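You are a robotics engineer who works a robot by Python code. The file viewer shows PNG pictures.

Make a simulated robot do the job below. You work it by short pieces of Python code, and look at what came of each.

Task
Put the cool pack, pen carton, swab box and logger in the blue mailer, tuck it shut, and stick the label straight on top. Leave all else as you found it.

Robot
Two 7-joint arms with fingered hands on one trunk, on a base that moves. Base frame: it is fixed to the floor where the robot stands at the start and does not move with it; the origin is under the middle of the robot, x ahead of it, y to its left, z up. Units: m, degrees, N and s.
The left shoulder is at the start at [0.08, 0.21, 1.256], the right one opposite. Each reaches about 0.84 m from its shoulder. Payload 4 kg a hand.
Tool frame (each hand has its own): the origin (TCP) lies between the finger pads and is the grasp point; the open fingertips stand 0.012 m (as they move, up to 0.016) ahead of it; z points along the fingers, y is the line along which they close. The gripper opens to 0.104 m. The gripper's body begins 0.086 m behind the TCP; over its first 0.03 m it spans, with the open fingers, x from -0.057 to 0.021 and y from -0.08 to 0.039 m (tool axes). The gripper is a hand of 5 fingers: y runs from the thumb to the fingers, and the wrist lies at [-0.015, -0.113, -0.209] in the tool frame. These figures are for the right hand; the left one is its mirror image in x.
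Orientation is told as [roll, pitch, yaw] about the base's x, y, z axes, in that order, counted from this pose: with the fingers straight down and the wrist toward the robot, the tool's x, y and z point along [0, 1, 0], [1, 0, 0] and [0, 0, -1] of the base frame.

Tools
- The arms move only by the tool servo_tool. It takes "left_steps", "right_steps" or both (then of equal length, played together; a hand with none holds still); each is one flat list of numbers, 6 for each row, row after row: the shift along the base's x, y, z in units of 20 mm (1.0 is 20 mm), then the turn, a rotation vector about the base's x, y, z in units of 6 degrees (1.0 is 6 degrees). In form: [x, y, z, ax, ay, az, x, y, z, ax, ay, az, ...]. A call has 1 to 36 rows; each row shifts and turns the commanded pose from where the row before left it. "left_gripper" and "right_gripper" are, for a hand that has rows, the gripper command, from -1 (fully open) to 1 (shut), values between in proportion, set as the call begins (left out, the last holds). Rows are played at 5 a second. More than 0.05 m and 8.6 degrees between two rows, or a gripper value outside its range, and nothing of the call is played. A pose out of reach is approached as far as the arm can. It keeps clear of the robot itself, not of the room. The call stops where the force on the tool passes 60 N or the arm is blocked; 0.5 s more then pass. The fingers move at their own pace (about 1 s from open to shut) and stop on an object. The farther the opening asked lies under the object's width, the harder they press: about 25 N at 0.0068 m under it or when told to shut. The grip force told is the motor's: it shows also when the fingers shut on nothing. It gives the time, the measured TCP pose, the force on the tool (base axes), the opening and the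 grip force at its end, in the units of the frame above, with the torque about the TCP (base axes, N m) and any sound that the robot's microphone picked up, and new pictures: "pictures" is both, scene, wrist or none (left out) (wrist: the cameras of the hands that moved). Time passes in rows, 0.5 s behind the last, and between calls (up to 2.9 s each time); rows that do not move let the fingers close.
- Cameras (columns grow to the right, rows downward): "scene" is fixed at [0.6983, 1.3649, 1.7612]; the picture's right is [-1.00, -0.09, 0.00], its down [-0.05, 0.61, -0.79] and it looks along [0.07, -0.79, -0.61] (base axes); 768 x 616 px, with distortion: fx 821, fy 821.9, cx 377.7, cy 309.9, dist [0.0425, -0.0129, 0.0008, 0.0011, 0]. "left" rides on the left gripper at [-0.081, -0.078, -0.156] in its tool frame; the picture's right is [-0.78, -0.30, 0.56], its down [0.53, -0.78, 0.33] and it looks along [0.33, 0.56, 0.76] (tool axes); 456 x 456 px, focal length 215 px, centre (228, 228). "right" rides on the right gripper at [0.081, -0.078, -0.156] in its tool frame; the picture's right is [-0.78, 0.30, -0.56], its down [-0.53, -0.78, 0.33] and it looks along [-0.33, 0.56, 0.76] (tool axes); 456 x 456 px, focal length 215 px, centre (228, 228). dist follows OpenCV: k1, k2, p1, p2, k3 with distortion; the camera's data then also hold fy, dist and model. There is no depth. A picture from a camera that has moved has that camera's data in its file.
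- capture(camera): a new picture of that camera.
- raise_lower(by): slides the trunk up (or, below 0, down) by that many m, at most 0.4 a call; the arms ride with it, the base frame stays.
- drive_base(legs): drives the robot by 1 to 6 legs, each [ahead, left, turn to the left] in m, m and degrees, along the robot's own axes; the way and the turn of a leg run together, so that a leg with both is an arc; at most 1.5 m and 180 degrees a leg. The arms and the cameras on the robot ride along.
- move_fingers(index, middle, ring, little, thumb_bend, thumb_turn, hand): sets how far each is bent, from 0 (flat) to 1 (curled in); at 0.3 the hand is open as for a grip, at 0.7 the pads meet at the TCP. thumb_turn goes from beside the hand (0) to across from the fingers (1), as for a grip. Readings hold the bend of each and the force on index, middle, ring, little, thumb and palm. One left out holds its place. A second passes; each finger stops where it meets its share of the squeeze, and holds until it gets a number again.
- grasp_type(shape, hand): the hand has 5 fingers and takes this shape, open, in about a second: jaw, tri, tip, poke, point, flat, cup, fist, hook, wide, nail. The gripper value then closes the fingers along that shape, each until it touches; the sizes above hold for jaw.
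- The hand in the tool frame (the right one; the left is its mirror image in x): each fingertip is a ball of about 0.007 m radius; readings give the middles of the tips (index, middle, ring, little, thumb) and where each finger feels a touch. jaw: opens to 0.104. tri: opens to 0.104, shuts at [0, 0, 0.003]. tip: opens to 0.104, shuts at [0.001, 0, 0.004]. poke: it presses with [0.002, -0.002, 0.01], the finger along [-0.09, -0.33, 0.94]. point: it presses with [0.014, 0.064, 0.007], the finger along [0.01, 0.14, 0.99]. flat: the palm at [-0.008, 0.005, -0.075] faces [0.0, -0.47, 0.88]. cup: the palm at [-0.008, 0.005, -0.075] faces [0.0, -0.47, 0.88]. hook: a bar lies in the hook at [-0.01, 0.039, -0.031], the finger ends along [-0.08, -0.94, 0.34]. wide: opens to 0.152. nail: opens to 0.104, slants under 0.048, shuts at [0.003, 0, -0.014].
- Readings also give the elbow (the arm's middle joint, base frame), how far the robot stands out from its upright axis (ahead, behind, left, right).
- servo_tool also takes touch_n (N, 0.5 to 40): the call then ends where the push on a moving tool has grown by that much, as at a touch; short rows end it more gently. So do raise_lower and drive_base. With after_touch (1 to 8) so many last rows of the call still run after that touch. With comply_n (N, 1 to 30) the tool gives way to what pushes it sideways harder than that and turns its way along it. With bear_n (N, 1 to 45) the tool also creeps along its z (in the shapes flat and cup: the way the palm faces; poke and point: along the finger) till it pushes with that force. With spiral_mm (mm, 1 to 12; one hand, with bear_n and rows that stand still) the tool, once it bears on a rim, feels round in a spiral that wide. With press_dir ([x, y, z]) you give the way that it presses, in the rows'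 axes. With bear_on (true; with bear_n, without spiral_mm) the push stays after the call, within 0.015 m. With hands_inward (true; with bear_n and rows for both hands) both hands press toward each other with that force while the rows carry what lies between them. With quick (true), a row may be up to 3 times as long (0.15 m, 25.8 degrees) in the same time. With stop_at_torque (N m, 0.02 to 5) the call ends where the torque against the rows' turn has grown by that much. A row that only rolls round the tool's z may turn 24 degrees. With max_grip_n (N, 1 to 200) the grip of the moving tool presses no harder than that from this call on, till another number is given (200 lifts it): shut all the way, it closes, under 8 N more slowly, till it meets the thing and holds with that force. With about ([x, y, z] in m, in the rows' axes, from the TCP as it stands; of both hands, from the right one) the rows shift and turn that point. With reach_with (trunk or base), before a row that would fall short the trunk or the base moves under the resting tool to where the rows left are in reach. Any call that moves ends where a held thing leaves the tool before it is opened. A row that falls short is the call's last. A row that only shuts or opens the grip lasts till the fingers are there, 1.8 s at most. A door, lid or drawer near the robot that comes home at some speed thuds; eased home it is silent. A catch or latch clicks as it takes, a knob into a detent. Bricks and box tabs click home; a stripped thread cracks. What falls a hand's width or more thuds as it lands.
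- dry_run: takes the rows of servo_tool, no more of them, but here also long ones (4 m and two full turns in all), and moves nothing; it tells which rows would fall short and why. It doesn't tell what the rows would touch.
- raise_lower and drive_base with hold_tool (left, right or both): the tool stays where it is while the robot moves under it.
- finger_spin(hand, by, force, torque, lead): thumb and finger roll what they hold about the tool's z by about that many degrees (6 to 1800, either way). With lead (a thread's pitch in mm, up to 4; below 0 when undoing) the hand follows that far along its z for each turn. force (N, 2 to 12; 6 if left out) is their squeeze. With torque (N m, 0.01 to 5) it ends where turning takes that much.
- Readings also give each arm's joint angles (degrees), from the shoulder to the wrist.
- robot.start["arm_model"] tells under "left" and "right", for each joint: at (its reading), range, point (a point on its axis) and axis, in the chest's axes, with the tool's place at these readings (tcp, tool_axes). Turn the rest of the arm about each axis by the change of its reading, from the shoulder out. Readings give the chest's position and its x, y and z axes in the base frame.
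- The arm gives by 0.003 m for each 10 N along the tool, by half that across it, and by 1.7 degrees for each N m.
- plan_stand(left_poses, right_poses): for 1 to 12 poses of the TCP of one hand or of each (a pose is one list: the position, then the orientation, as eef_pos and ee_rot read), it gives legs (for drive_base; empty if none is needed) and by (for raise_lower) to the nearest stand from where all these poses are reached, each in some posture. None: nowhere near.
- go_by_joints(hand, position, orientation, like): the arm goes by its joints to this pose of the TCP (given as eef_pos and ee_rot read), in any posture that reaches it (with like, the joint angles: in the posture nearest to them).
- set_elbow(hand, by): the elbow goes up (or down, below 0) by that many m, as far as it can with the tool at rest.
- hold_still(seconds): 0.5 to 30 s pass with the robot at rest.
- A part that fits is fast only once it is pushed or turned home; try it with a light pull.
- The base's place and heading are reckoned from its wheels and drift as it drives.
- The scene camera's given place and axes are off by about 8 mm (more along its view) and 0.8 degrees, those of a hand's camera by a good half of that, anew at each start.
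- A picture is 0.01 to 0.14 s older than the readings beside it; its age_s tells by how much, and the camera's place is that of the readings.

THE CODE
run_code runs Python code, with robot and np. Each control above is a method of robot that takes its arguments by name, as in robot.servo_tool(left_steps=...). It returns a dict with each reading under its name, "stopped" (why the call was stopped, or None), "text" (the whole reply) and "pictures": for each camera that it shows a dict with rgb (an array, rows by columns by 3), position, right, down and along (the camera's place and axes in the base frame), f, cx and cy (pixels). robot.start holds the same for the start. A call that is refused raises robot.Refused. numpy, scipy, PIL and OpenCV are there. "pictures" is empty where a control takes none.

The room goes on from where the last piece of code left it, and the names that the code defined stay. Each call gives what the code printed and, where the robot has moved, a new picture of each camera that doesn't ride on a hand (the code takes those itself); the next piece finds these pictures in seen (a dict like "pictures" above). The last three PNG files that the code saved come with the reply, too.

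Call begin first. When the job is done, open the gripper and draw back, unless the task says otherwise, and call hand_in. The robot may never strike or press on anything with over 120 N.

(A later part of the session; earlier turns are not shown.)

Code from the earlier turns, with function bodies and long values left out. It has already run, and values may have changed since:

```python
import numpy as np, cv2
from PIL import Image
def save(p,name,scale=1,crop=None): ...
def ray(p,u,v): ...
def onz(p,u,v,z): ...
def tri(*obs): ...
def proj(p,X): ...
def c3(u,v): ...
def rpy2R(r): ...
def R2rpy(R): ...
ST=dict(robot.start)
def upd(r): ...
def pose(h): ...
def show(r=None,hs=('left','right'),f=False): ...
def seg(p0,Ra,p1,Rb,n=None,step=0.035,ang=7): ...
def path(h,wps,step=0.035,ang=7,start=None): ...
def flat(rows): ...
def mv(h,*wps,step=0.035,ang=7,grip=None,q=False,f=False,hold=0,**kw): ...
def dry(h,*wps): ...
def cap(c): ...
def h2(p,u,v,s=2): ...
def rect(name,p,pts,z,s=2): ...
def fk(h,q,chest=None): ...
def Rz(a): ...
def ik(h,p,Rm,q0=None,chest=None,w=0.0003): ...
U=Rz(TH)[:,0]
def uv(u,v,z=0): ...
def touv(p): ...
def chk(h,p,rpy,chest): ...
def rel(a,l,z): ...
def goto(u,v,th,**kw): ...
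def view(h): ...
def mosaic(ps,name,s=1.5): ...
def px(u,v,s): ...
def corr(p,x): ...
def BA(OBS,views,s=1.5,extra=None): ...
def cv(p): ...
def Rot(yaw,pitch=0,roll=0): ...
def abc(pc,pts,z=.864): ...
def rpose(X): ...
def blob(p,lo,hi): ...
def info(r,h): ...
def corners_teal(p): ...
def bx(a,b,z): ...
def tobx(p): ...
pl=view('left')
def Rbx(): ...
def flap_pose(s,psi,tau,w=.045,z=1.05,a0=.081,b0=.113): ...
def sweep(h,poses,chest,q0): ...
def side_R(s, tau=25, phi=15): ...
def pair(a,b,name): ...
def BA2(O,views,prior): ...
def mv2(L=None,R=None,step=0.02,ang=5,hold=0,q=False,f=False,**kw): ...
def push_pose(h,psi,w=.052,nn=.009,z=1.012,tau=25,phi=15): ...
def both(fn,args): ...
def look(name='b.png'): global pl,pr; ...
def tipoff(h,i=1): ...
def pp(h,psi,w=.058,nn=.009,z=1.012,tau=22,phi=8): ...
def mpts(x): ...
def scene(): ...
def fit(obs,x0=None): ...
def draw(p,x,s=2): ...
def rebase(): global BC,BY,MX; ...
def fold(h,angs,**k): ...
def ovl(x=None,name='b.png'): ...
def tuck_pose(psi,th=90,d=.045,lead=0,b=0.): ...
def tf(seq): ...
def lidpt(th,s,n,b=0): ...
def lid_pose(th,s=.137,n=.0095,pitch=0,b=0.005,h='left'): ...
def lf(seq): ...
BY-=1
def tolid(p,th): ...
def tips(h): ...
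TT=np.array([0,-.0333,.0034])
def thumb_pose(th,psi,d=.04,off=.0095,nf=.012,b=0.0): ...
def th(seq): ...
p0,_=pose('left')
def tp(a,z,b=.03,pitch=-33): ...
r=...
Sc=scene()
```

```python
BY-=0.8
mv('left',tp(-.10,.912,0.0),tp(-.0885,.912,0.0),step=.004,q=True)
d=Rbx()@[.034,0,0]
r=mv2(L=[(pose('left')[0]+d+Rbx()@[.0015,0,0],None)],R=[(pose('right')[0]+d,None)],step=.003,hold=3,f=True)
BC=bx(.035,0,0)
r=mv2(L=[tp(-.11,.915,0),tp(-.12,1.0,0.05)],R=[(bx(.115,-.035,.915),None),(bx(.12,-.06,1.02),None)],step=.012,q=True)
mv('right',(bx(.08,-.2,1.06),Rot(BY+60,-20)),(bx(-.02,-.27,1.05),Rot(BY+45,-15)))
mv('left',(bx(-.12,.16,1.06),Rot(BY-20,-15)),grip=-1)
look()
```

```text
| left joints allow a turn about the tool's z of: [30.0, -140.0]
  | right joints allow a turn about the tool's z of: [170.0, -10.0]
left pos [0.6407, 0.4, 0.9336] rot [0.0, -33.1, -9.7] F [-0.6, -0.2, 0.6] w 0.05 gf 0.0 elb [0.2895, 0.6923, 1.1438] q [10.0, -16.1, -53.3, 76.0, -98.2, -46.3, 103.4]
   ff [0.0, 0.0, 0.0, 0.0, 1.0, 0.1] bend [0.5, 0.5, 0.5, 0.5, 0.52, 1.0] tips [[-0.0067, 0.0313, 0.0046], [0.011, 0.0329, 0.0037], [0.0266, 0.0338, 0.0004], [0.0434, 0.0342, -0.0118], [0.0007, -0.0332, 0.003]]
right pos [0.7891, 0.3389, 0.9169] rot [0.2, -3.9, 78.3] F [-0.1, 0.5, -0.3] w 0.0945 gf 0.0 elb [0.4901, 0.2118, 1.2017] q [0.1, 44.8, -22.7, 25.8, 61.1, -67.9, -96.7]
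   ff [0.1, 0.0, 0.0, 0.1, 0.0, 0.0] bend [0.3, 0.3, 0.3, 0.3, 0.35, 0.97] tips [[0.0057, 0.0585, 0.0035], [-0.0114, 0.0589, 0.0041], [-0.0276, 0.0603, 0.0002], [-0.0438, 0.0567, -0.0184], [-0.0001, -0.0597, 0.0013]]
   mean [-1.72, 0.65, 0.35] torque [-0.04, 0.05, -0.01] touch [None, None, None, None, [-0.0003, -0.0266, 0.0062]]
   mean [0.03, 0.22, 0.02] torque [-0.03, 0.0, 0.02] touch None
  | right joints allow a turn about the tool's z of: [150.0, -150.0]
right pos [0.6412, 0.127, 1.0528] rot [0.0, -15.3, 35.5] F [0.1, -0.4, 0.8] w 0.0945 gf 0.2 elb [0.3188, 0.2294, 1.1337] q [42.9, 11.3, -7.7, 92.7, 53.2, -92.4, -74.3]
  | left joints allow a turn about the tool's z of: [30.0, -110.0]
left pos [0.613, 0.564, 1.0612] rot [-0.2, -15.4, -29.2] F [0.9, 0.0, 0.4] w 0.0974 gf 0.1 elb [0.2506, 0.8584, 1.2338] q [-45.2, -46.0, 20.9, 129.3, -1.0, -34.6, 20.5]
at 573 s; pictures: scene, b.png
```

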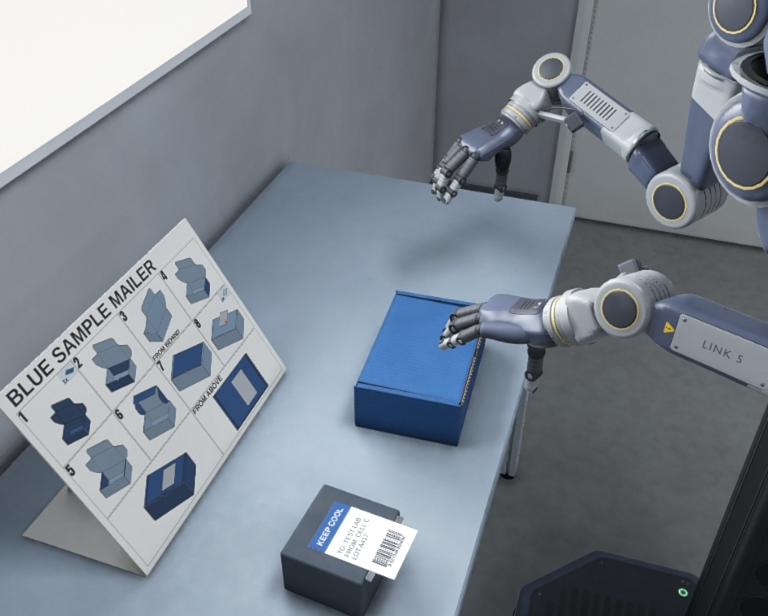

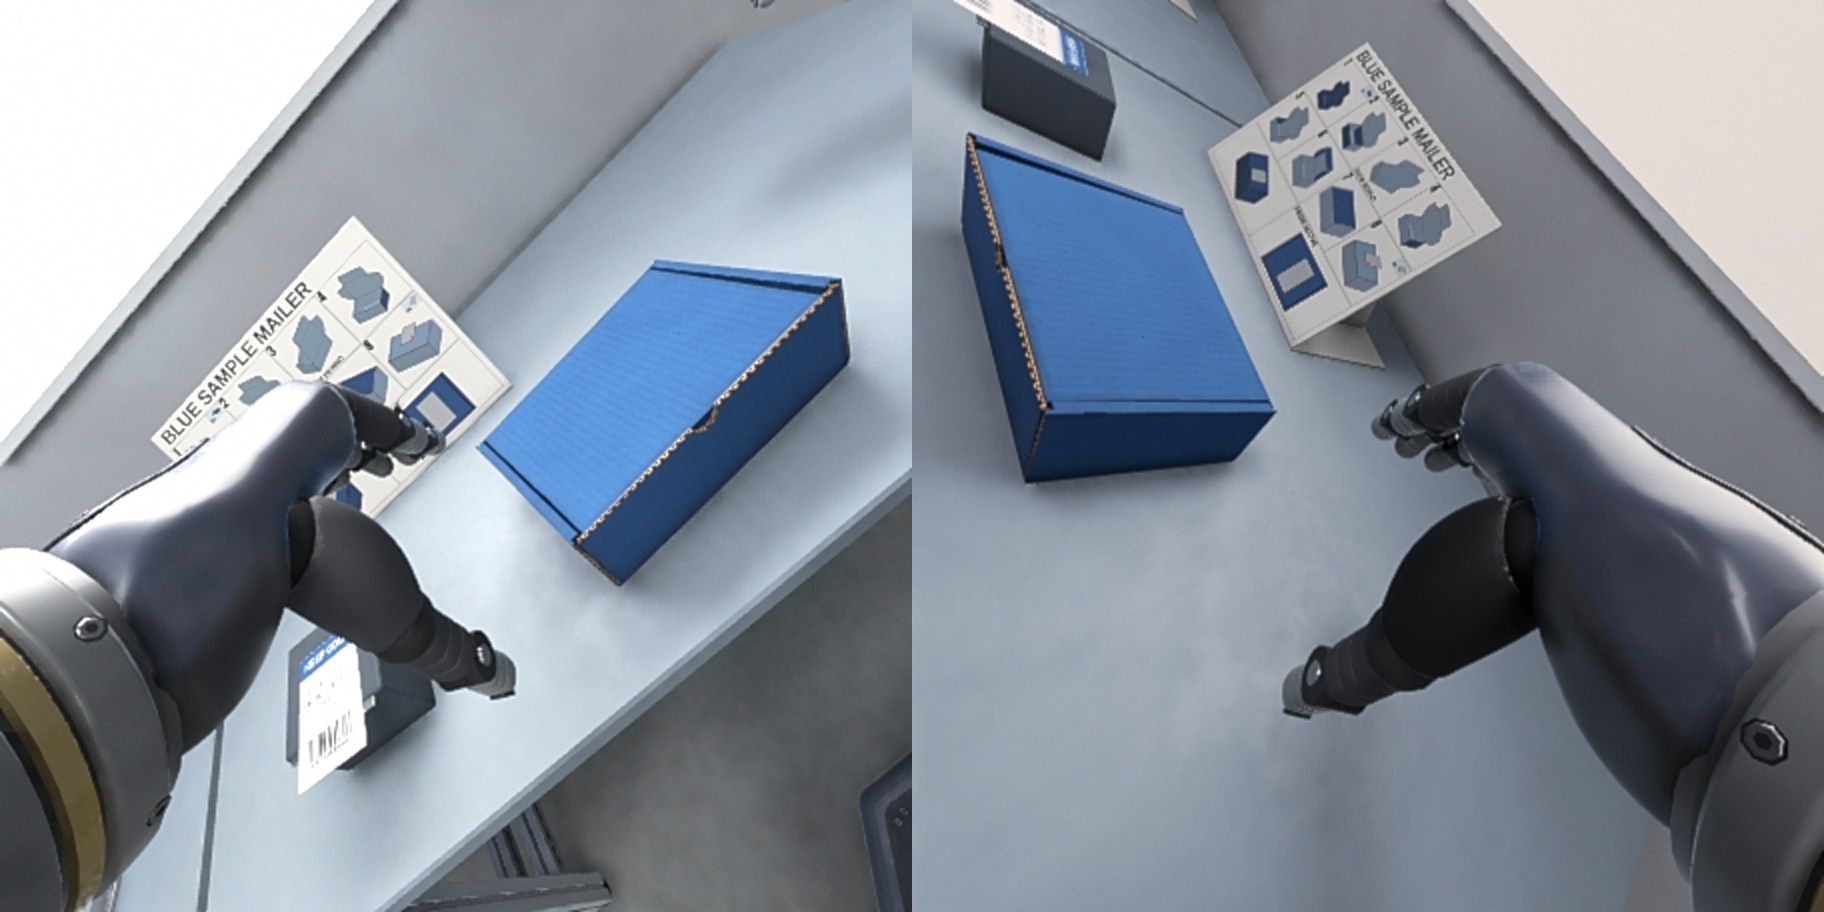

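```python
Sc=scene();x0=np.array([0,0,0,-1.5,90,90,90.])
MX=fit([(pl,dict(BLt=(477,449),BRt=(657,260),FRt=(841,278),FRb=(851,363),FLb=(620,587),FLt=(572,543))),
 (pr,dict(FLt=(57,133),BLt=(273,209),BRt=(365,411),BRb=(322,461),FRb=(114,483),FRt=(131,412),FLb=(49,226))),
 (Sc,dict(BLb=(356,424),FLb=(458,445),BLt=(354.5,384),BRt=(396.5,290.5)))],x0)
rebase()
pA=pl;pB=pr
mv('left',(bx(-.08,.38,1.06),Rot(BY-5,-15)),(bx(-.06,.47,1.03),Rot(BY-5,-5)));pC=view('left')
mv('left',(bx(-.06,.46,1.0),Rot(BY-40,-35)));pD=view('left')
pair(pC,pD,'b.png')
```

```text
fit [-0.0005  0.0004 -0.4146 -1.5    90.     90.     90.    ] rms 0.96
box at [0.6063 0.5282 0.    ] -9.901150350240107
  | left joints allow a turn about the tool's z of: [110.0, -130.0]
left pos [0.7236, 0.8646, 1.0296] rot [0.3, -5.1, -15.2] F [-0.6, 0.2, 0.4] w 0.0974 gf 0.0 elb [0.3078, 0.9335, 1.3028] q [-66.4, -63.5, 69.7, 93.8, 77.9, -33.5, -25.1]
  | left joints allow a turn about the tool's z of: [80.0, -70.0]
left pos [0.725, 0.8504, 0.9994] rot [0.0, -35.1, -49.9] F [-0.6, -0.9, -0.4] w 0.0974 gf 0.1 elb [0.3553, 0.8764, 1.2124] q [-76.5, -43.5, 96.2, 51.1, 123.9, -77.8, -111.0]
at 580 s; pictures: scene, b.png
```

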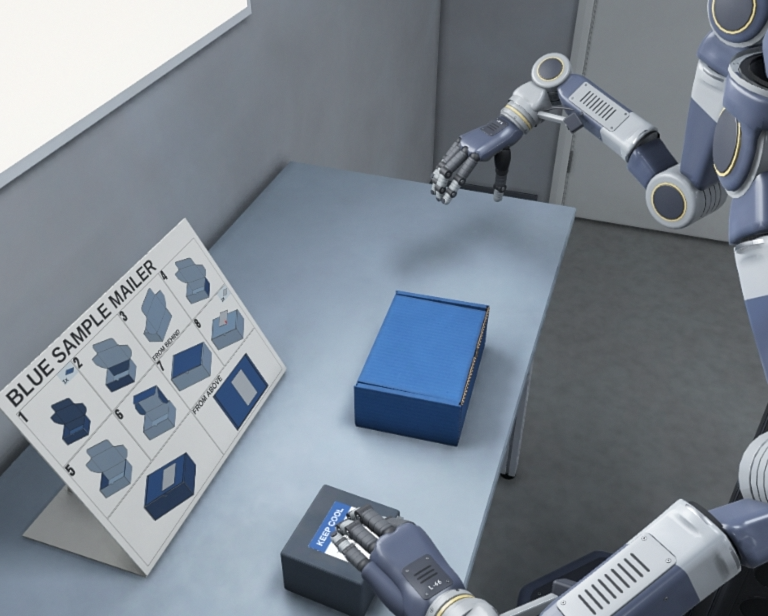

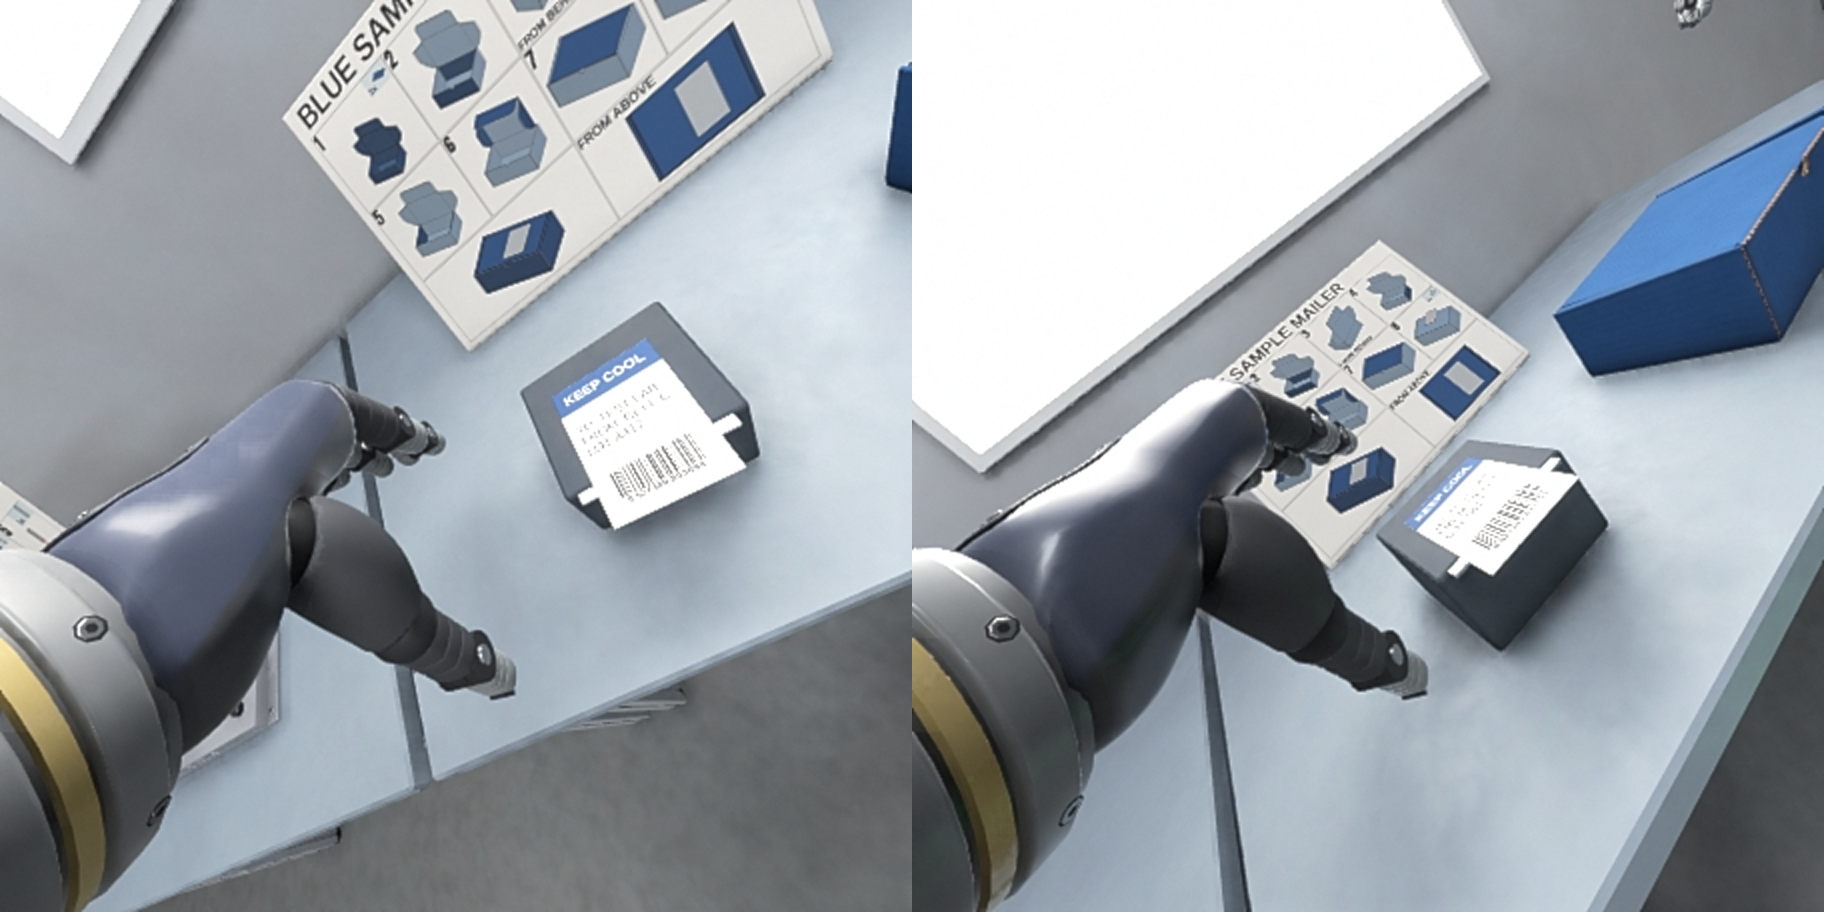

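```python
cC,cD,cA,cS=cv(pC),cv(pD),cv(pA),cv(Sc)
LB={'farL':tri(h2(cC,552,396),h2(cD,491,525),(cS,308.6,547)),
'farR':tri(h2(cC,645,338),h2(cD,559,457),(cS,336,501)),
'nearL':tri(h2(cC,615,529),h2(cD,577,576),h2(cA,299,795),(cS,394,580)),
'nearR':tri(h2(cC,747,467),h2(cD,666,475),h2(cA,368,745),(cS,418,530.6)),
'barL':tri(h2(cC,580,498),h2(cD,539,573),(cS,368.5,581)),
'barR':tri(h2(cC,740,420),h2(cD,646,459),(cS,403,517.5)),
'dFarR':tri(h2(cC,657,302),h2(cD,557,441),(cS,325,484.6)),
'dFarL':tri(h2(cC,520,390),h2(cD,465,540),(cS,281,553.6))}
for k,(X,e) in LB.items(): print(k,X,tobx(X),e)
lf_=(LB['farL'][0]+LB['farR'][0])/2;ln=(LB['nearL'][0]+LB['nearR'][0])/2
print('len',np.linalg.norm(lf_-ln),'w',np.linalg.norm(LB['nearL'][0]-LB['nearR'][0]),'hd',np.degrees(np.arctan2(*(lf_-ln)[[1,0]])),'overhang',np.linalg.norm((LB['barL'][0]+LB['barR'][0])/2-ln))
print('edge',touv(onz(*h2(cC,435,778),.85)),touv(onz(*h2(cC,911,571),.85)),'near',touv(ln))
save(pC,'a.png',6,(250,140,400,280));save(pD,'b.png',6,(220,205,370,335))
```

```text
farL [0.8295 0.7775 0.9213] [0.0565 0.405  0.9213] [0.002, 0.0008, 0.0019]
farR [0.8049 0.7042 0.9211] [0.0448 0.3286 0.9211] [0.0017, 0.0017, 0.0012]
nearL [0.7206 0.8141 0.9205] [-0.0571  0.4224  0.9205] [0.0009, 0.0019, 0.0014, 0.0009]
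nearR [0.6959 0.7402 0.9207] [-0.0687  0.3453  0.9207] [0.0005, 0.0024, 0.002, 0.0016]
barL [0.7515 0.8158 0.9195] [-0.027   0.4294  0.9195] [0.0009, 0.0017, 0.0025]
barR [0.7171 0.7214 0.9209] [-0.0446  0.3304  0.9209] [0.0012, 0.0008, 0.0019]
dFarR [0.8232 0.6774 0.9194] [0.0674 0.3054 0.9194] [0.0006, 0.0004, 0.0009]
dFarL [0.8621 0.7888 0.9168] [0.0866 0.4217 0.9168] [0.0021, 0.0016, 0.0011]
len 0.11484209215453577 w 0.07790753848180357 hd -18.417345454594567 overhang 0.02742108660241091
edge [0.4642 1.1749 0.85  ] [0.4586 0.8357 0.85  ] near [0.528  0.9092 0.9206]
at 580 s; pictures: a.png, b.png
```

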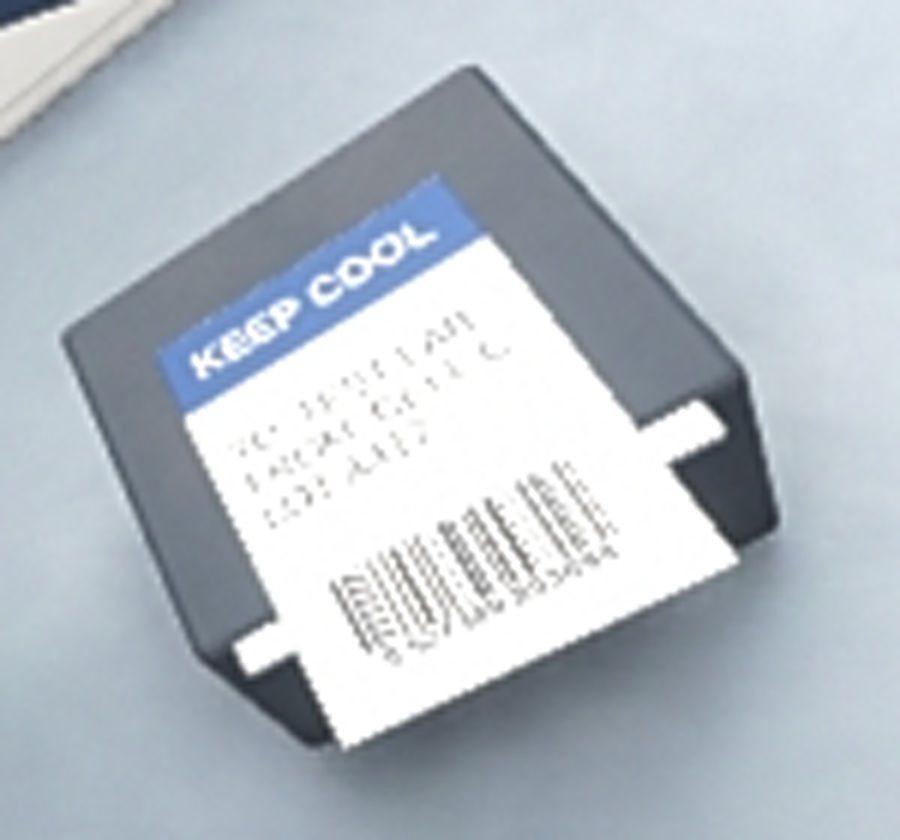

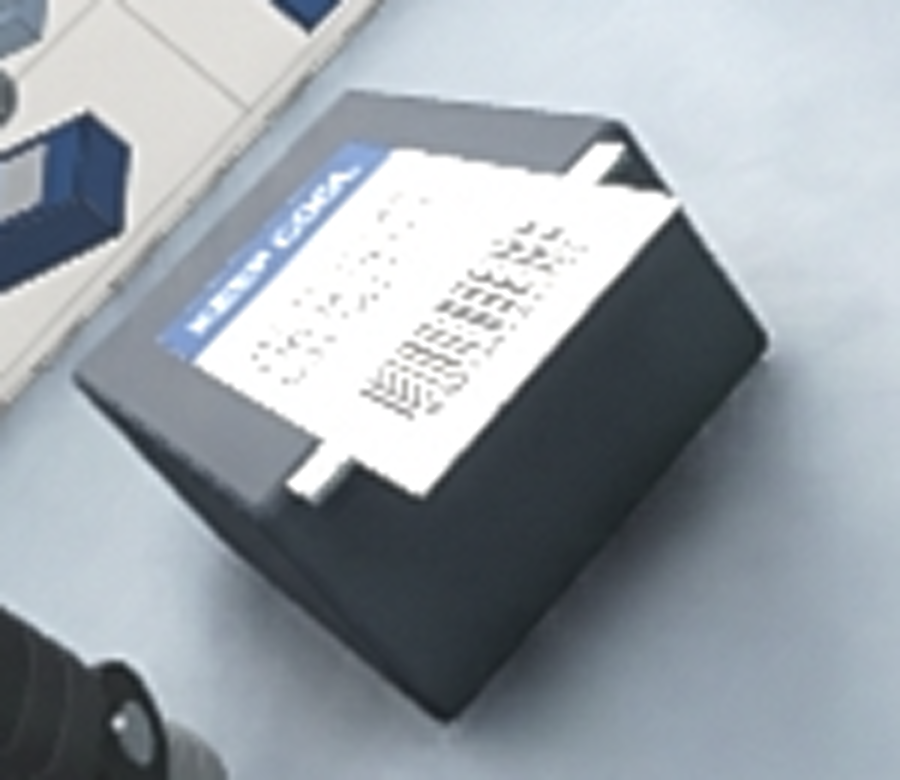

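```python
LH=-18.4;LD=np.array([np.cos(np.radians(LH)),np.sin(np.radians(LH)),0])
Gp=ln+LD*.008;Gp[2]=.921
seedL=[0,0,-40,80,-110,-60,110]
for zc,back in [(1.28,0),(1.28,.08),(1.2,.08)]:
    print(zc,back);ch=(np.array([*ST['chest position'][:2],zc])-U*back,np.array(ST['chest axes']).T)
    for sd in (seedL,[20,0,10,70,160,-70,-160],[10,-10,0,80,0,70,0]):
        sweep('left',[(Gp-LD*.06,Rot(LH,-78)),(Gp,Rot(LH,-78)),(bx(-.045,-.019,1.0),Rot(BY,-70)),(bx(-.045,-.019,.955),Rot(BY,-55))],ch,sd);print()
```

```text
1.28 0
  err 0.002 0.9 q [ -95.  -61.    0.   68.  -95. -114.  171.] elb [-0.33  0.5   1.15] wr [-0.34  0.44  0.86]
  err 0.003 1.3 q [-102.  -61.    7.   68.  -90. -108.  171.] elb [-0.3   0.49  1.15] wr [-0.28  0.43  0.86]
  err 0.0 0.0 q [ -95.   -7.   24.   89. -107.  -76.  103.] elb [-0.37  0.28  0.98] wr [-0.28 -0.    0.96]
  err 0.0 0.0 q [-94.  -8.  23.  93. -90. -73.  95.] elb [-0.37  0.28  0.98] wr [-0.28 -0.    0.98]

  err 0.0 0.0 q [  -5.  -20.   55.   67.  144.  -86. -130.] elb [-0.48  0.22  1.  ] wr [-0.34  0.44  0.85]
  err 0.0 0.0 q [  -8.  -13.   56.   66.  140.  -80. -131.] elb [-0.45  0.22  0.99] wr [-0.28  0.43  0.85]
  err 0.007 4.1 q [  68.  -65.  -37.   91.  118.  -64. -171.] elb [-0.49 -0.02  1.17] wr [-0.28  0.02  0.96]
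  err 0.006 3.9 q [  63.  -65.  -40.   95.  120.  -44. -171.] elb [-0.51 -0.01  1.17] wr [-0.28  0.02  0.98]

  err 0.0 0.0 q [-31. -36.  48.  67.  -3.  79.  31.] elb [-0.53  0.32  1.05] wr [-0.34  0.44  0.85]
  err 0.0 0.0 q [-39. -30.  54.  66.  -5.  73.  30.] elb [-0.5   0.32  1.03] wr [-0.28  0.43  0.85]
  err 0.0 0.0 q [-70.  -7.   2.  89.  70.  73. -76.] elb [-0.38  0.28  0.98] wr [-0.28 -0.    0.96]
  err 0.0 0.0 q [-70.  -7.   1.  93.  86.  70. -85.] elb [-0.38  0.28  0.98] wr [-0.28 -0.    0.98]

1.28 0.08
  err 0.005 2.5 q [-103.  -61.   11.   67.  -90. -105.  171.] elb [-0.38  0.49  1.15] wr [-0.34  0.43  0.86]
  err 0.006 3.3 q [-106.  -59.   22.   64.  -92.  -95.  171.] elb [-0.37  0.49  1.14] wr [-0.28  0.42  0.86]
  err 0.0 0.0 q [ -89.    1.   37.   82. -116.  -58.  109.] elb [-0.46  0.24  0.98] wr [-0.28 -0.    0.96]
  err 0.0 0.0 q [-89.   1.  37.  86. -96. -54.  96.] elb [-0.46  0.24  0.98] wr [-0.28 -0.    0.98]

  err 0.0 0.0 q [  31.   -3.   30.   64.  124.  -86. -125.] elb [-0.47  0.2   0.98] wr [-0.34  0.44  0.85]
  err 0.0 0.0 q [  27.    2.   26.   60.  126.  -79. -129.] elb [-0.45  0.22  0.98] wr [-0.28  0.43  0.85]
  err 0.003 2.0 q [  84.  -65.  -44.   84.  108.  -62. -171.] elb [-0.5  -0.04  1.17] wr [-0.28  0.01  0.96]
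  err 0.002 1.3 q [  80.  -65.  -47.   87.  109.  -42. -171.] elb [-0.52 -0.04  1.17] wr [-0.28  0.    0.98]

  err 0.0 0.0 q [ 28.  -4.  33.  64. -56.  85.  55.] elb [-0.47  0.2   0.98] wr [-0.34  0.44  0.85]
  err 0.0 0.0 q [ 24.   2.  29.  60. -54.  79.  51.] elb [-0.45  0.22  0.98] wr [-0.28  0.43  0.85]
  err 0.0 0.0 q [ 81. -63. -48.  82. -64.  58.   3.] elb [-0.51 -0.04  1.15] wr [-0.28 -0.    0.96]
  err 0.0 0.0 q [ 80. -65. -48.  86. -67.  42.   5.] elb [-0.52 -0.04  1.17] wr [-0.28 -0.    0.98]

1.2 0.08
  err 0.006 2.9 q [ -79.  -65.   30.   85. -115.  -82.  171.] elb [-0.5   0.5   1.09] wr [-0.34  0.43  0.85]
  err 0.002 1.4 q [ -90.  -65.   35.   81. -107.  -79.  171.] elb [-0.45  0.51  1.09] wr [-0.28  0.42  0.85]
  err 0.0 0.0 q [ -87.    3.   36.   96. -107.  -52.   92.] elb [-0.46  0.23  0.9 ] wr [-0.28 -0.    0.96]
  err 0.0 0.0 q [-88.   4.  36.  99. -86. -53.  76.] elb [-0.46  0.23  0.9 ] wr [-0.28 -0.    0.98]

  err 0.0 0.0 q [  24.   -9.   33.   84.  127.  -74. -114.] elb [-0.5   0.19  0.91] wr [-0.34  0.44  0.85]
  err 0.0 0.0 q [  21.   -3.   29.   80.  126.  -67. -118.] elb [-0.48  0.21  0.9 ] wr [-0.28  0.43  0.85]
  err 0.004 2.6 q [  73.  -65.  -57.   98.  114.  -43. -171.] elb [-0.55 -0.03  1.08] wr [-0.28  0.01  0.96]
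  err 0.003 1.7 q [  70.  -65.  -60.  100.  113.  -24. -171.] elb [-0.56 -0.02  1.08] wr [-0.28  0.01  0.98]

  err 0.0 0.0 q [-37. -35.  56.  84.  -5.  59.  36.] elb [-0.6   0.33  0.96] wr [-0.34  0.44  0.85]
  err 0.0 0.0 q [-51. -28.  66.  80.  -7.  53.  35.] elb [-0.55  0.34  0.94] wr [-0.28  0.43  0.85]
  err 0.0 0.0 q [-89.   3.  38.  96.  73.  52. -88.] elb [-0.46  0.23  0.9 ] wr [-0.28 -0.    0.96]
  err 0.0 0.0 q [ -89.    4.   38.   99.   94.   53. -104.] elb [-0.46  0.22  0.9 ] wr [-0.28 -0.    0.98]
at 580 s; pictures: none, as the robot has not moved
```

```python
mv('right',(bx(-.04,-.27,1.2),Rot(BY+35,-25)),q=True)
mv('left',(bx(-.14,.46,1.10),Rot(BY-20,-45)),(bx(-.14,.44,1.22),Rot(LH,-60)))
r=upd(robot.raise_lower(by=-0.15));show(r)
pre=Gp-LD*.09+[0,0,.14]
q,e,ea,pts=ik('left',pre,Rot(LH,-78),[-31,-36,48,67,-3,79,31]);print(q,e,tobx(pts[3]))
dry('left',(pre,Rot(LH,-78)),(Gp-LD*.06,Rot(LH,-78)),(Gp,Rot(LH,-78)),(Gp+[0,0,.08],None),(bx(-.045,-.019,1.0),Rot(BY,-70)),(bx(-.045,-.019,.955),Rot(BY,-55)))
```

```text
| left joints allow a turn about the tool's z of: [140.0, -60.0]
left pos [0.6417, 0.8447, 1.2203] rot [0.3, -59.7, -18.9] F [-0.5, -0.8, -0.5] w 0.0974 gf 0.1 elb [0.2215, 0.7108, 1.1794] q [-9.1, -32.1, 77.0, 104.6, 126.5, -68.6, -86.8]
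left pos [0.6407, 0.8441, 1.071] rot [0.3, -59.8, -19.0] F [0.0, -0.2, 0.3] w 0.0974 gf 0.1 elb [0.2248, 0.7114, 1.0308] q [-8.9, -31.8, 76.9, 104.5, 126.2, -69.0, -86.8]
right pos [0.6174, 0.1262, 1.0502] rot [-0.1, -24.8, 25.3] F [-0.3, 0.4, -0.4] w 0.0945 gf 0.0 elb [0.3254, 0.2142, 0.9883] q [47.2, 14.3, -3.0, 114.7, 63.1, -100.5, -51.5]
[-20.8851 -53.7882  47.6522  97.7366   1.0593  65.7302  40.0904] 1.054150246231193e-05 [-0.6046  0.3075  1.1178]
left hand would fall short: row 10, 11 (row 10: the arm would meet the robot's body; short by 0.062 m and 2.0 degrees; another posture of the arm reaches the last pose; with reach_with the robot looks for a place from which the rows are in reach)
left fingertips at the last pose, as now bent (base frame): [[0.69, 0.368, 0.995], [0.696, 0.383, 0.999], [0.697, 0.4, 1.002], [0.681, 0.418, 1.009], [0.625, 0.384, 0.904]]
at 589 s; pictures: scene
```

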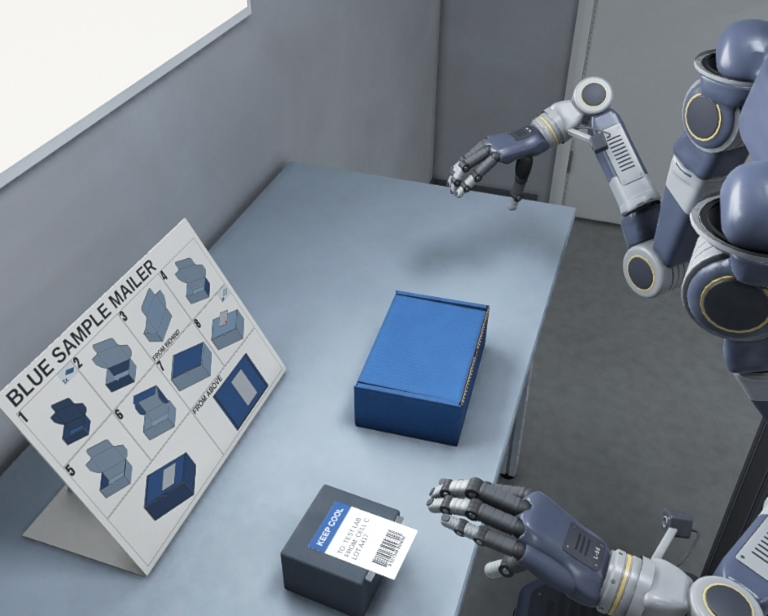

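```python
def gbj(h,p,Rm,like):
    r=upd(robot.go_by_joints(hand=h,position=[float(v) for v in p],orientation=[float(v) for v in R2rpy(Rm)],like=[float(v) for v in like]));show(r,(h,));return r
pre=Gp-LD*.12+[0,0,.17]
q,e,ea,pts=ik('left',pre,Rot(LH,-78),[-31,-36,48,67,-3,79,31]);print(q)
try: gbj('left',pre,Rot(LH,-78),q)
except robot.Refused as ex: print('refused',ex)
r=upd(robot.grasp_type(shape='tri',hand='left'));show(r,('left',),True)
dry('left',(Gp-LD*.06,Rot(LH,-78)),(Gp,Rot(LH,-78)),(Gp+[0,0,.08],None),(bx(-.045,-.019,1.0),Rot(BY,-70)),(bx(-.045,-.019,.955),Rot(BY,-55)))
```

```text
[-16.9189 -60.0257  49.0241 102.313    2.7399  67.683   43.4893]
left pos [0.6009, 0.8103, 1.0909] rot [-0.5, -77.8, -17.9] F [0.5, 0.0, 0.1] w 0.0974 gf 0.1 elb [0.1394, 0.7809, 1.1442] q [-15.8, -59.9, 49.2, 102.6, 1.8, 68.0, 44.5]
left pos [0.601, 0.8104, 1.0911] rot [-0.4, -77.8, -17.9] F [0.0, 0.7, 0.6] w 0.0982 gf 0.0 elb [0.1374, 0.7816, 1.1453] q [-15.7, -59.9, 49.2, 102.7, 1.8, 67.9, 44.5]
   ff [0.0, 0.1, 0.0, 0.0, 0.1, 0.0] bend [0.3, 0.3, 0.93, 0.92, 0.34, 0.98] tips [[-0.0084, 0.0587, 0.0026], [0.0084, 0.0594, 0.0036], [0.0252, -0.008, -0.053], [0.0364, -0.0095, -0.0542], [0.0003, -0.0594, 0.0006]]
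left hand would fall short: row 9 (row 9: the arm would meet the robot's body; short by 0.01 m and 0.0 degrees; another posture of the arm reaches the last pose; with reach_with the robot looks for a place from which the rows are in reach)
left fingertips at the last pose, as now bent (base frame): [[0.692, 0.364, 1.002], [0.696, 0.381, 1.001], [0.615, 0.412, 0.98], [0.613, 0.424, 0.98], [0.625, 0.385, 0.905]]
at 598 s; pictures: scene
```

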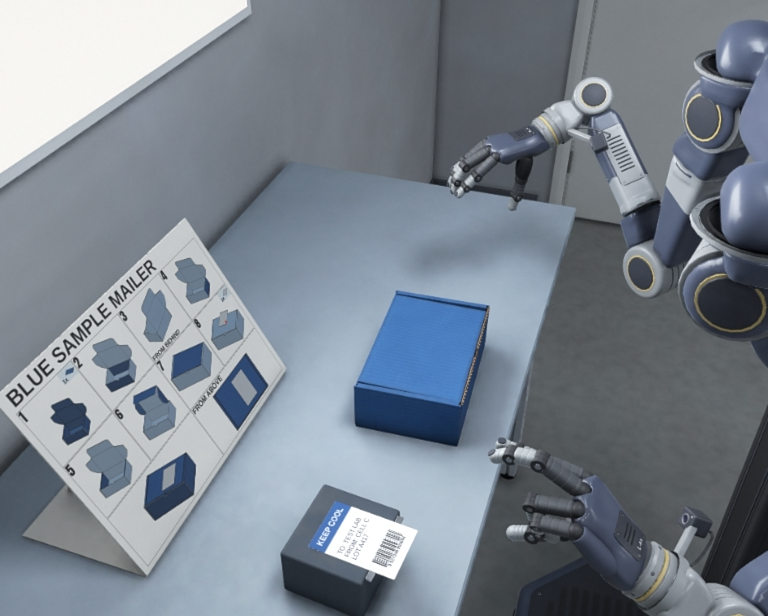

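```python
RL=Rot(LH,-78)
mv('left',(Gp-LD*.07+[0,0,.06],RL),(Gp-LD*.045,RL),grip=.45,step=.015,hold=3,f=True)
mv('left',(Gp-LD*.022,RL),step=.004,hold=2,f=True)
pl=view('left');Sc=scene()
def mark(p,pts,s=2,crop=None):
    im=cv2.resize(p['rgb'],None,fx=s,fy=s,interpolation=cv2.INTER_CUBIC);c=cv(p)
    for X in pts:
        u=(proj(c,X)+.5)*s;cv2.circle(im,(int(u[0]),int(u[1])),4,(255,0,0),1,cv2.LINE_AA)
    if crop: im=im[crop[1]*s:crop[3]*s,crop[0]*s:crop[2]*s]
    return im
pts=[LB[k][0] for k in('nearL','nearR','farL','farR','barL','barR')]+[tips('left')[i] for i in(0,1,4)]
Image.fromarray(mark(pl,pts,3,(100,150,400,400))).save('a.png');Image.fromarray(mark(Sc,pts,4,(270,460,520,616))).save('s.png')
```

```text
| left joints allow a turn about the tool's z of: [360.0, -110.0]
left pos [0.6728, 0.7899, 0.9213] rot [-0.5, -78.0, -18.0] F [-0.2, -0.3, 0.0] w 0.0292 gf 0.0 elb [0.2441, 0.7768, 1.0373] q [-30.5, -33.0, 50.5, 66.2, -7.4, 78.1, 33.3]
   ff [0.0, 0.0, 0.1, 0.0, 0.0, 0.0] bend [0.6, 0.59, 0.95, 0.96, 0.59, 1.0] tips [[-0.008, 0.0212, 0.0042], [0.0091, 0.0214, 0.0038], [0.0251, -0.0076, -0.0546], [0.0368, -0.0079, -0.0611], [0.0003, -0.0219, 0.003]]
  | left joints allow a turn about the tool's z of: [210.0, -100.0]
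left pos [0.6969, 0.7805, 0.9216] rot [0.2, -78.3, -18.8] F [-0.3, 0.5, -0.2] w 0.0292 gf 0.1 elb [0.2598, 0.7781, 1.0251] q [-34.0, -30.2, 53.1, 65.6, -8.0, 75.8, 32.8]
   ff [0.0, 0.1, 0.0, 0.0, 0.1, 0.0] bend [0.6, 0.59, 0.95, 0.96, 0.59, 1.0] tips [[-0.008, 0.0212, 0.0042], [0.0091, 0.0214, 0.0038], [0.0251, -0.0076, -0.0546], [0.0368, -0.0079, -0.0611], [0.0003, -0.0219, 0.003]]
at 605 s; pictures: scene, a.png, s.png
```

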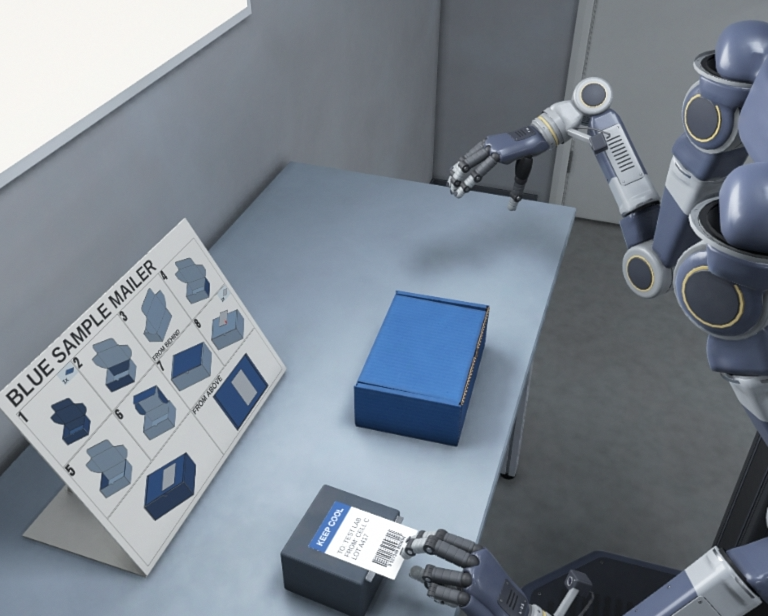

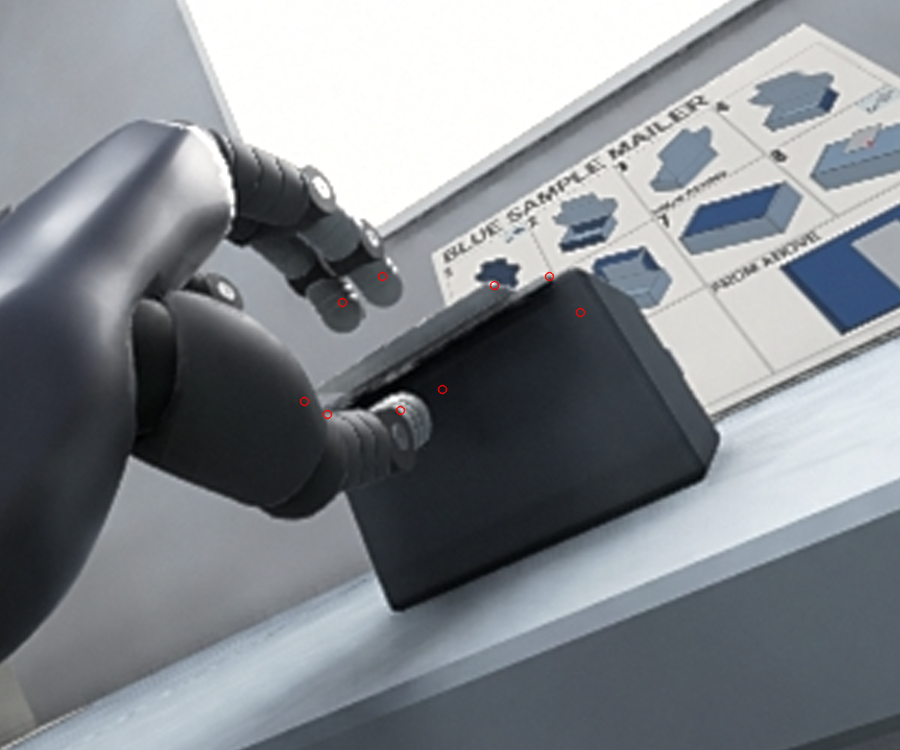

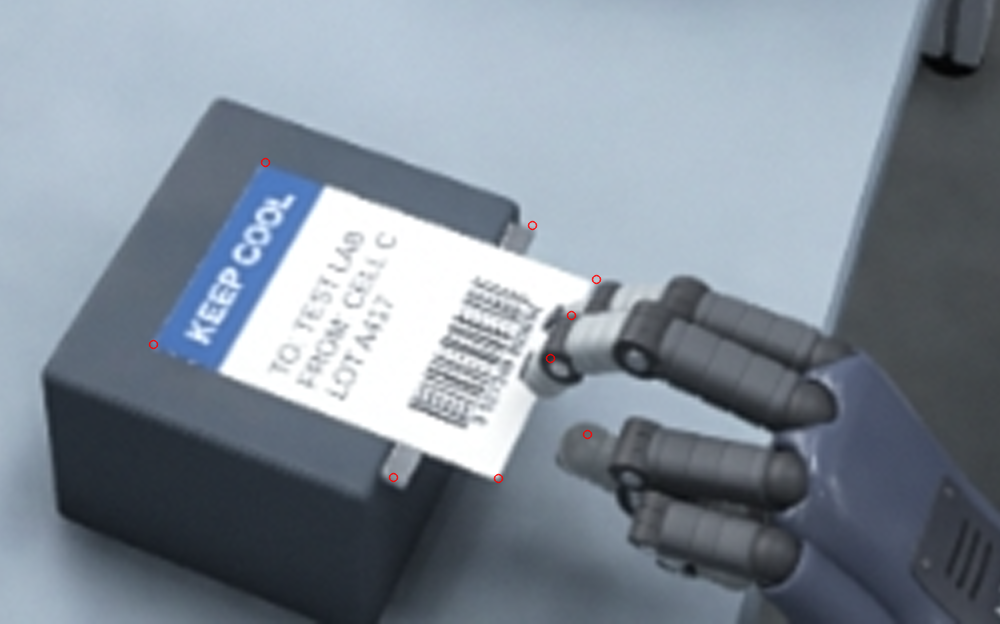

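```python
LV=np.array([-LD[1],LD[0],0]);Gp2=Gp-LV*.003
r=mv('left',(Gp2,RL),step=.003,touch_n=3,f=True)
r=mv('left',hold=12,grip=1,max_grip_n=9,f=True);info(r,'left')
pl=view('left');Sc=scene()
Image.fromarray(mark(pl,[],3,(100,150,400,400))).save('a.png');Image.fromarray(mark(Sc,[],4,(270,460,520,616))).save('s.png')
```

```text
| left joints allow a turn about the tool's z of: [200.0, -100.0]
left pos [0.7142, 0.7739, 0.9214] rot [-0.8, -77.9, -17.6] F [0.1, 1.1, 0.6] w 0.0292 gf 0.2 elb [0.2685, 0.7755, 1.0236] q [-36.3, -28.5, 54.8, 65.8, -8.6, 73.2, 32.7]
   ff [0.0, 0.0, 0.0, 0.0, 0.1, 0.0] bend [0.6, 0.59, 0.95, 0.96, 0.59, 1.0] tips [[-0.008, 0.0212, 0.0042], [0.0091, 0.0214, 0.0038], [0.0251, -0.0076, -0.0546], [0.0368, -0.0079, -0.0611], [0.0003, -0.0219, 0.003]]
  | left joints allow a turn about the tool's z of: [200.0, -100.0]
left pos [0.7151, 0.7731, 0.9208] rot [-0.5, -77.8, -17.8] F [0.5, -0.2, 2.3] w 0.0055 gf 8.6 elb [0.2685, 0.7755, 1.0236] q [-36.3, -28.4, 54.8, 65.7, -8.6, 73.2, 32.6]
   ff [3.6, 3.4, 0.0, 0.1, 4.4, 0.0] bend [0.68, 0.68, 1.0, 1.0, 0.73, 1.0] tips [[-0.0081, 0.0112, 0.0024], [0.0092, 0.0112, 0.0025], [0.0253, -0.0048, -0.0647], [0.0373, -0.006, -0.0698], [-0.0002, -0.0018, 0.0004]]
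   mean [0.59, -0.17, 1.76] torque [0.0, -0.01, 0.01] touch [[-0.0087, 0.0055, 0.004], [0.0089, 0.0063, 0.004], None, None, [-0.0014, 0.0046, 0.0001]]
at 614 s; pictures: scene, a.png, s.png
```

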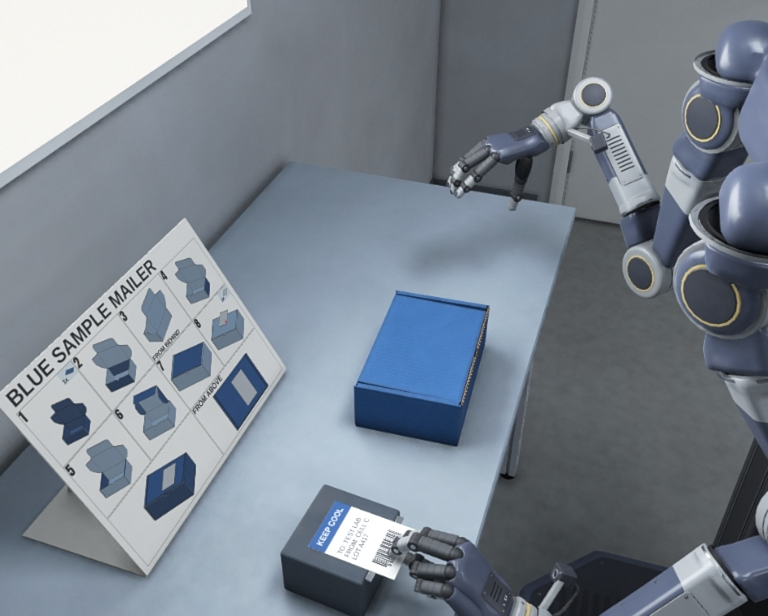

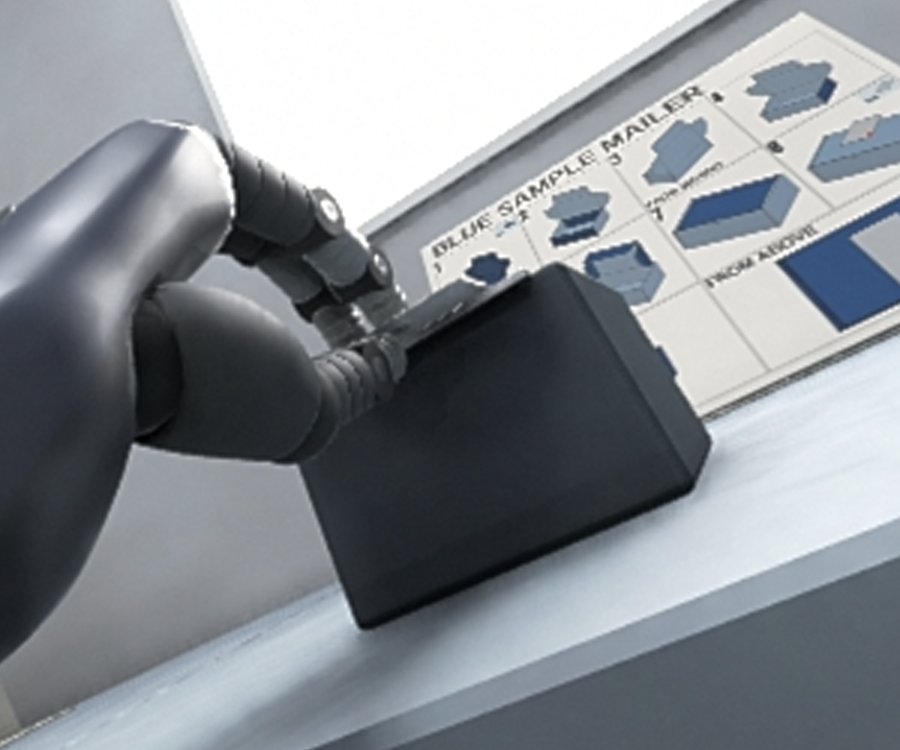

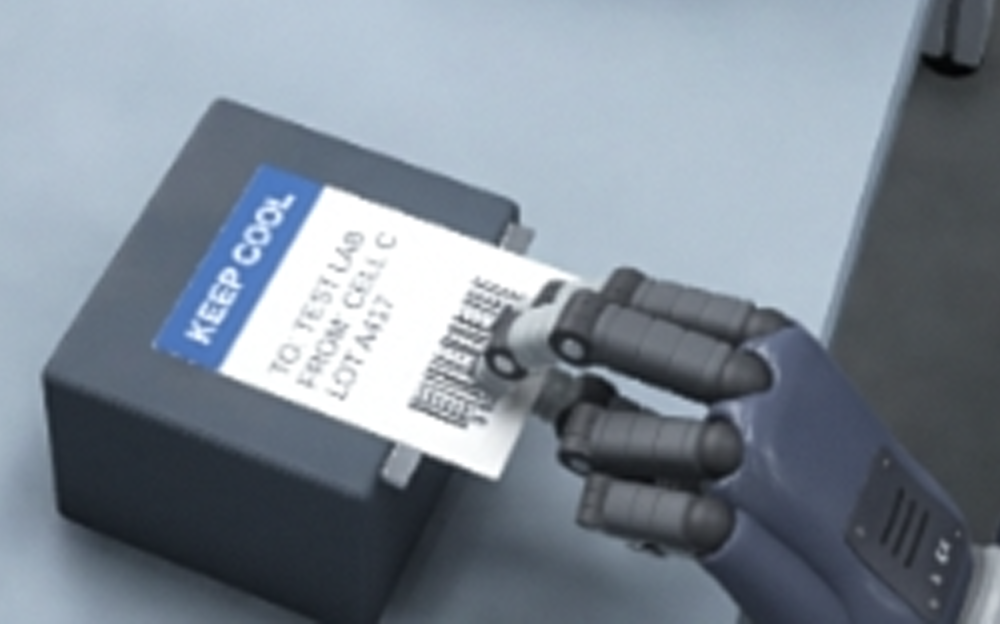

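```python
import inspect
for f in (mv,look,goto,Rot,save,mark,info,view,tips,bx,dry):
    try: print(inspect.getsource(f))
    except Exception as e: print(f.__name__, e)
look('s1')
print(pose('left'),pose('right'))
```

```text
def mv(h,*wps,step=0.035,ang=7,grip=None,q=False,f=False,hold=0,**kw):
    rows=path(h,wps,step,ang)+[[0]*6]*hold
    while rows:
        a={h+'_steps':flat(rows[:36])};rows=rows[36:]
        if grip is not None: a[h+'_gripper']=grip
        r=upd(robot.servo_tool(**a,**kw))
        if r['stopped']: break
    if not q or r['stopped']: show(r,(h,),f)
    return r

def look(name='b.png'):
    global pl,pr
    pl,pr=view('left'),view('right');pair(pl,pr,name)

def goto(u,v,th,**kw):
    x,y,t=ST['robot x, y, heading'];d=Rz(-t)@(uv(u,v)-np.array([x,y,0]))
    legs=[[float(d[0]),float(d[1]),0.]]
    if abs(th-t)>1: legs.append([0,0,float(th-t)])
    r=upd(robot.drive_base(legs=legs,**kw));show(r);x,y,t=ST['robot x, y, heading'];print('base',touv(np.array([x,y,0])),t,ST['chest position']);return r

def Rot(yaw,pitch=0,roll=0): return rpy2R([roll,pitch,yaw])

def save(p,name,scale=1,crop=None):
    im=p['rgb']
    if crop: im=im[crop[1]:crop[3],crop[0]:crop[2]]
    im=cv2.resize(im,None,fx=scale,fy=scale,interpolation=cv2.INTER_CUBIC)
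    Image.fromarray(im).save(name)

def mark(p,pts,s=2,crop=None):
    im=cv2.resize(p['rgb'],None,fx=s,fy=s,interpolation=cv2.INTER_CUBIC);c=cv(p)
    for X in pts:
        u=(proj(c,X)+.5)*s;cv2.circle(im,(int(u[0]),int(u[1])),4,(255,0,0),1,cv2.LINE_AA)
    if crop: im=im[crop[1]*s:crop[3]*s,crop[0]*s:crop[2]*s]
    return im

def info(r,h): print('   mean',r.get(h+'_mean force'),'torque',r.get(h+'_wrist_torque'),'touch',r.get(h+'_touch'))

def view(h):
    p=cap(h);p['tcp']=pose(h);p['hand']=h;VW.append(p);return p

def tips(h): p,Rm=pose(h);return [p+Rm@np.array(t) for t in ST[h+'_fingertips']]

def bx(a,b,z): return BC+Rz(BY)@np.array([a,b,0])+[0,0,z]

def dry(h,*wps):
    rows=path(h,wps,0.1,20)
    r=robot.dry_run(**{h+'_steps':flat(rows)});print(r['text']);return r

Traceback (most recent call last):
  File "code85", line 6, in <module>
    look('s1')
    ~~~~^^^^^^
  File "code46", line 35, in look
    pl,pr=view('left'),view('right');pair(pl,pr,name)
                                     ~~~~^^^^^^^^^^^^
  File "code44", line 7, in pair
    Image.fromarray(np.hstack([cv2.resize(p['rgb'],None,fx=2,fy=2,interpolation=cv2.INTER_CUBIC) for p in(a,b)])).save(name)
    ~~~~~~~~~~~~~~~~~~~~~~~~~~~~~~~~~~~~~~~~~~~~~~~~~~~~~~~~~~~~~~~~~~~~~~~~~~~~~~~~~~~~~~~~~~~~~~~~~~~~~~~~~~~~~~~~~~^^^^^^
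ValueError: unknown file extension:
at 616 s; pictures: none, as the robot has not moved
```

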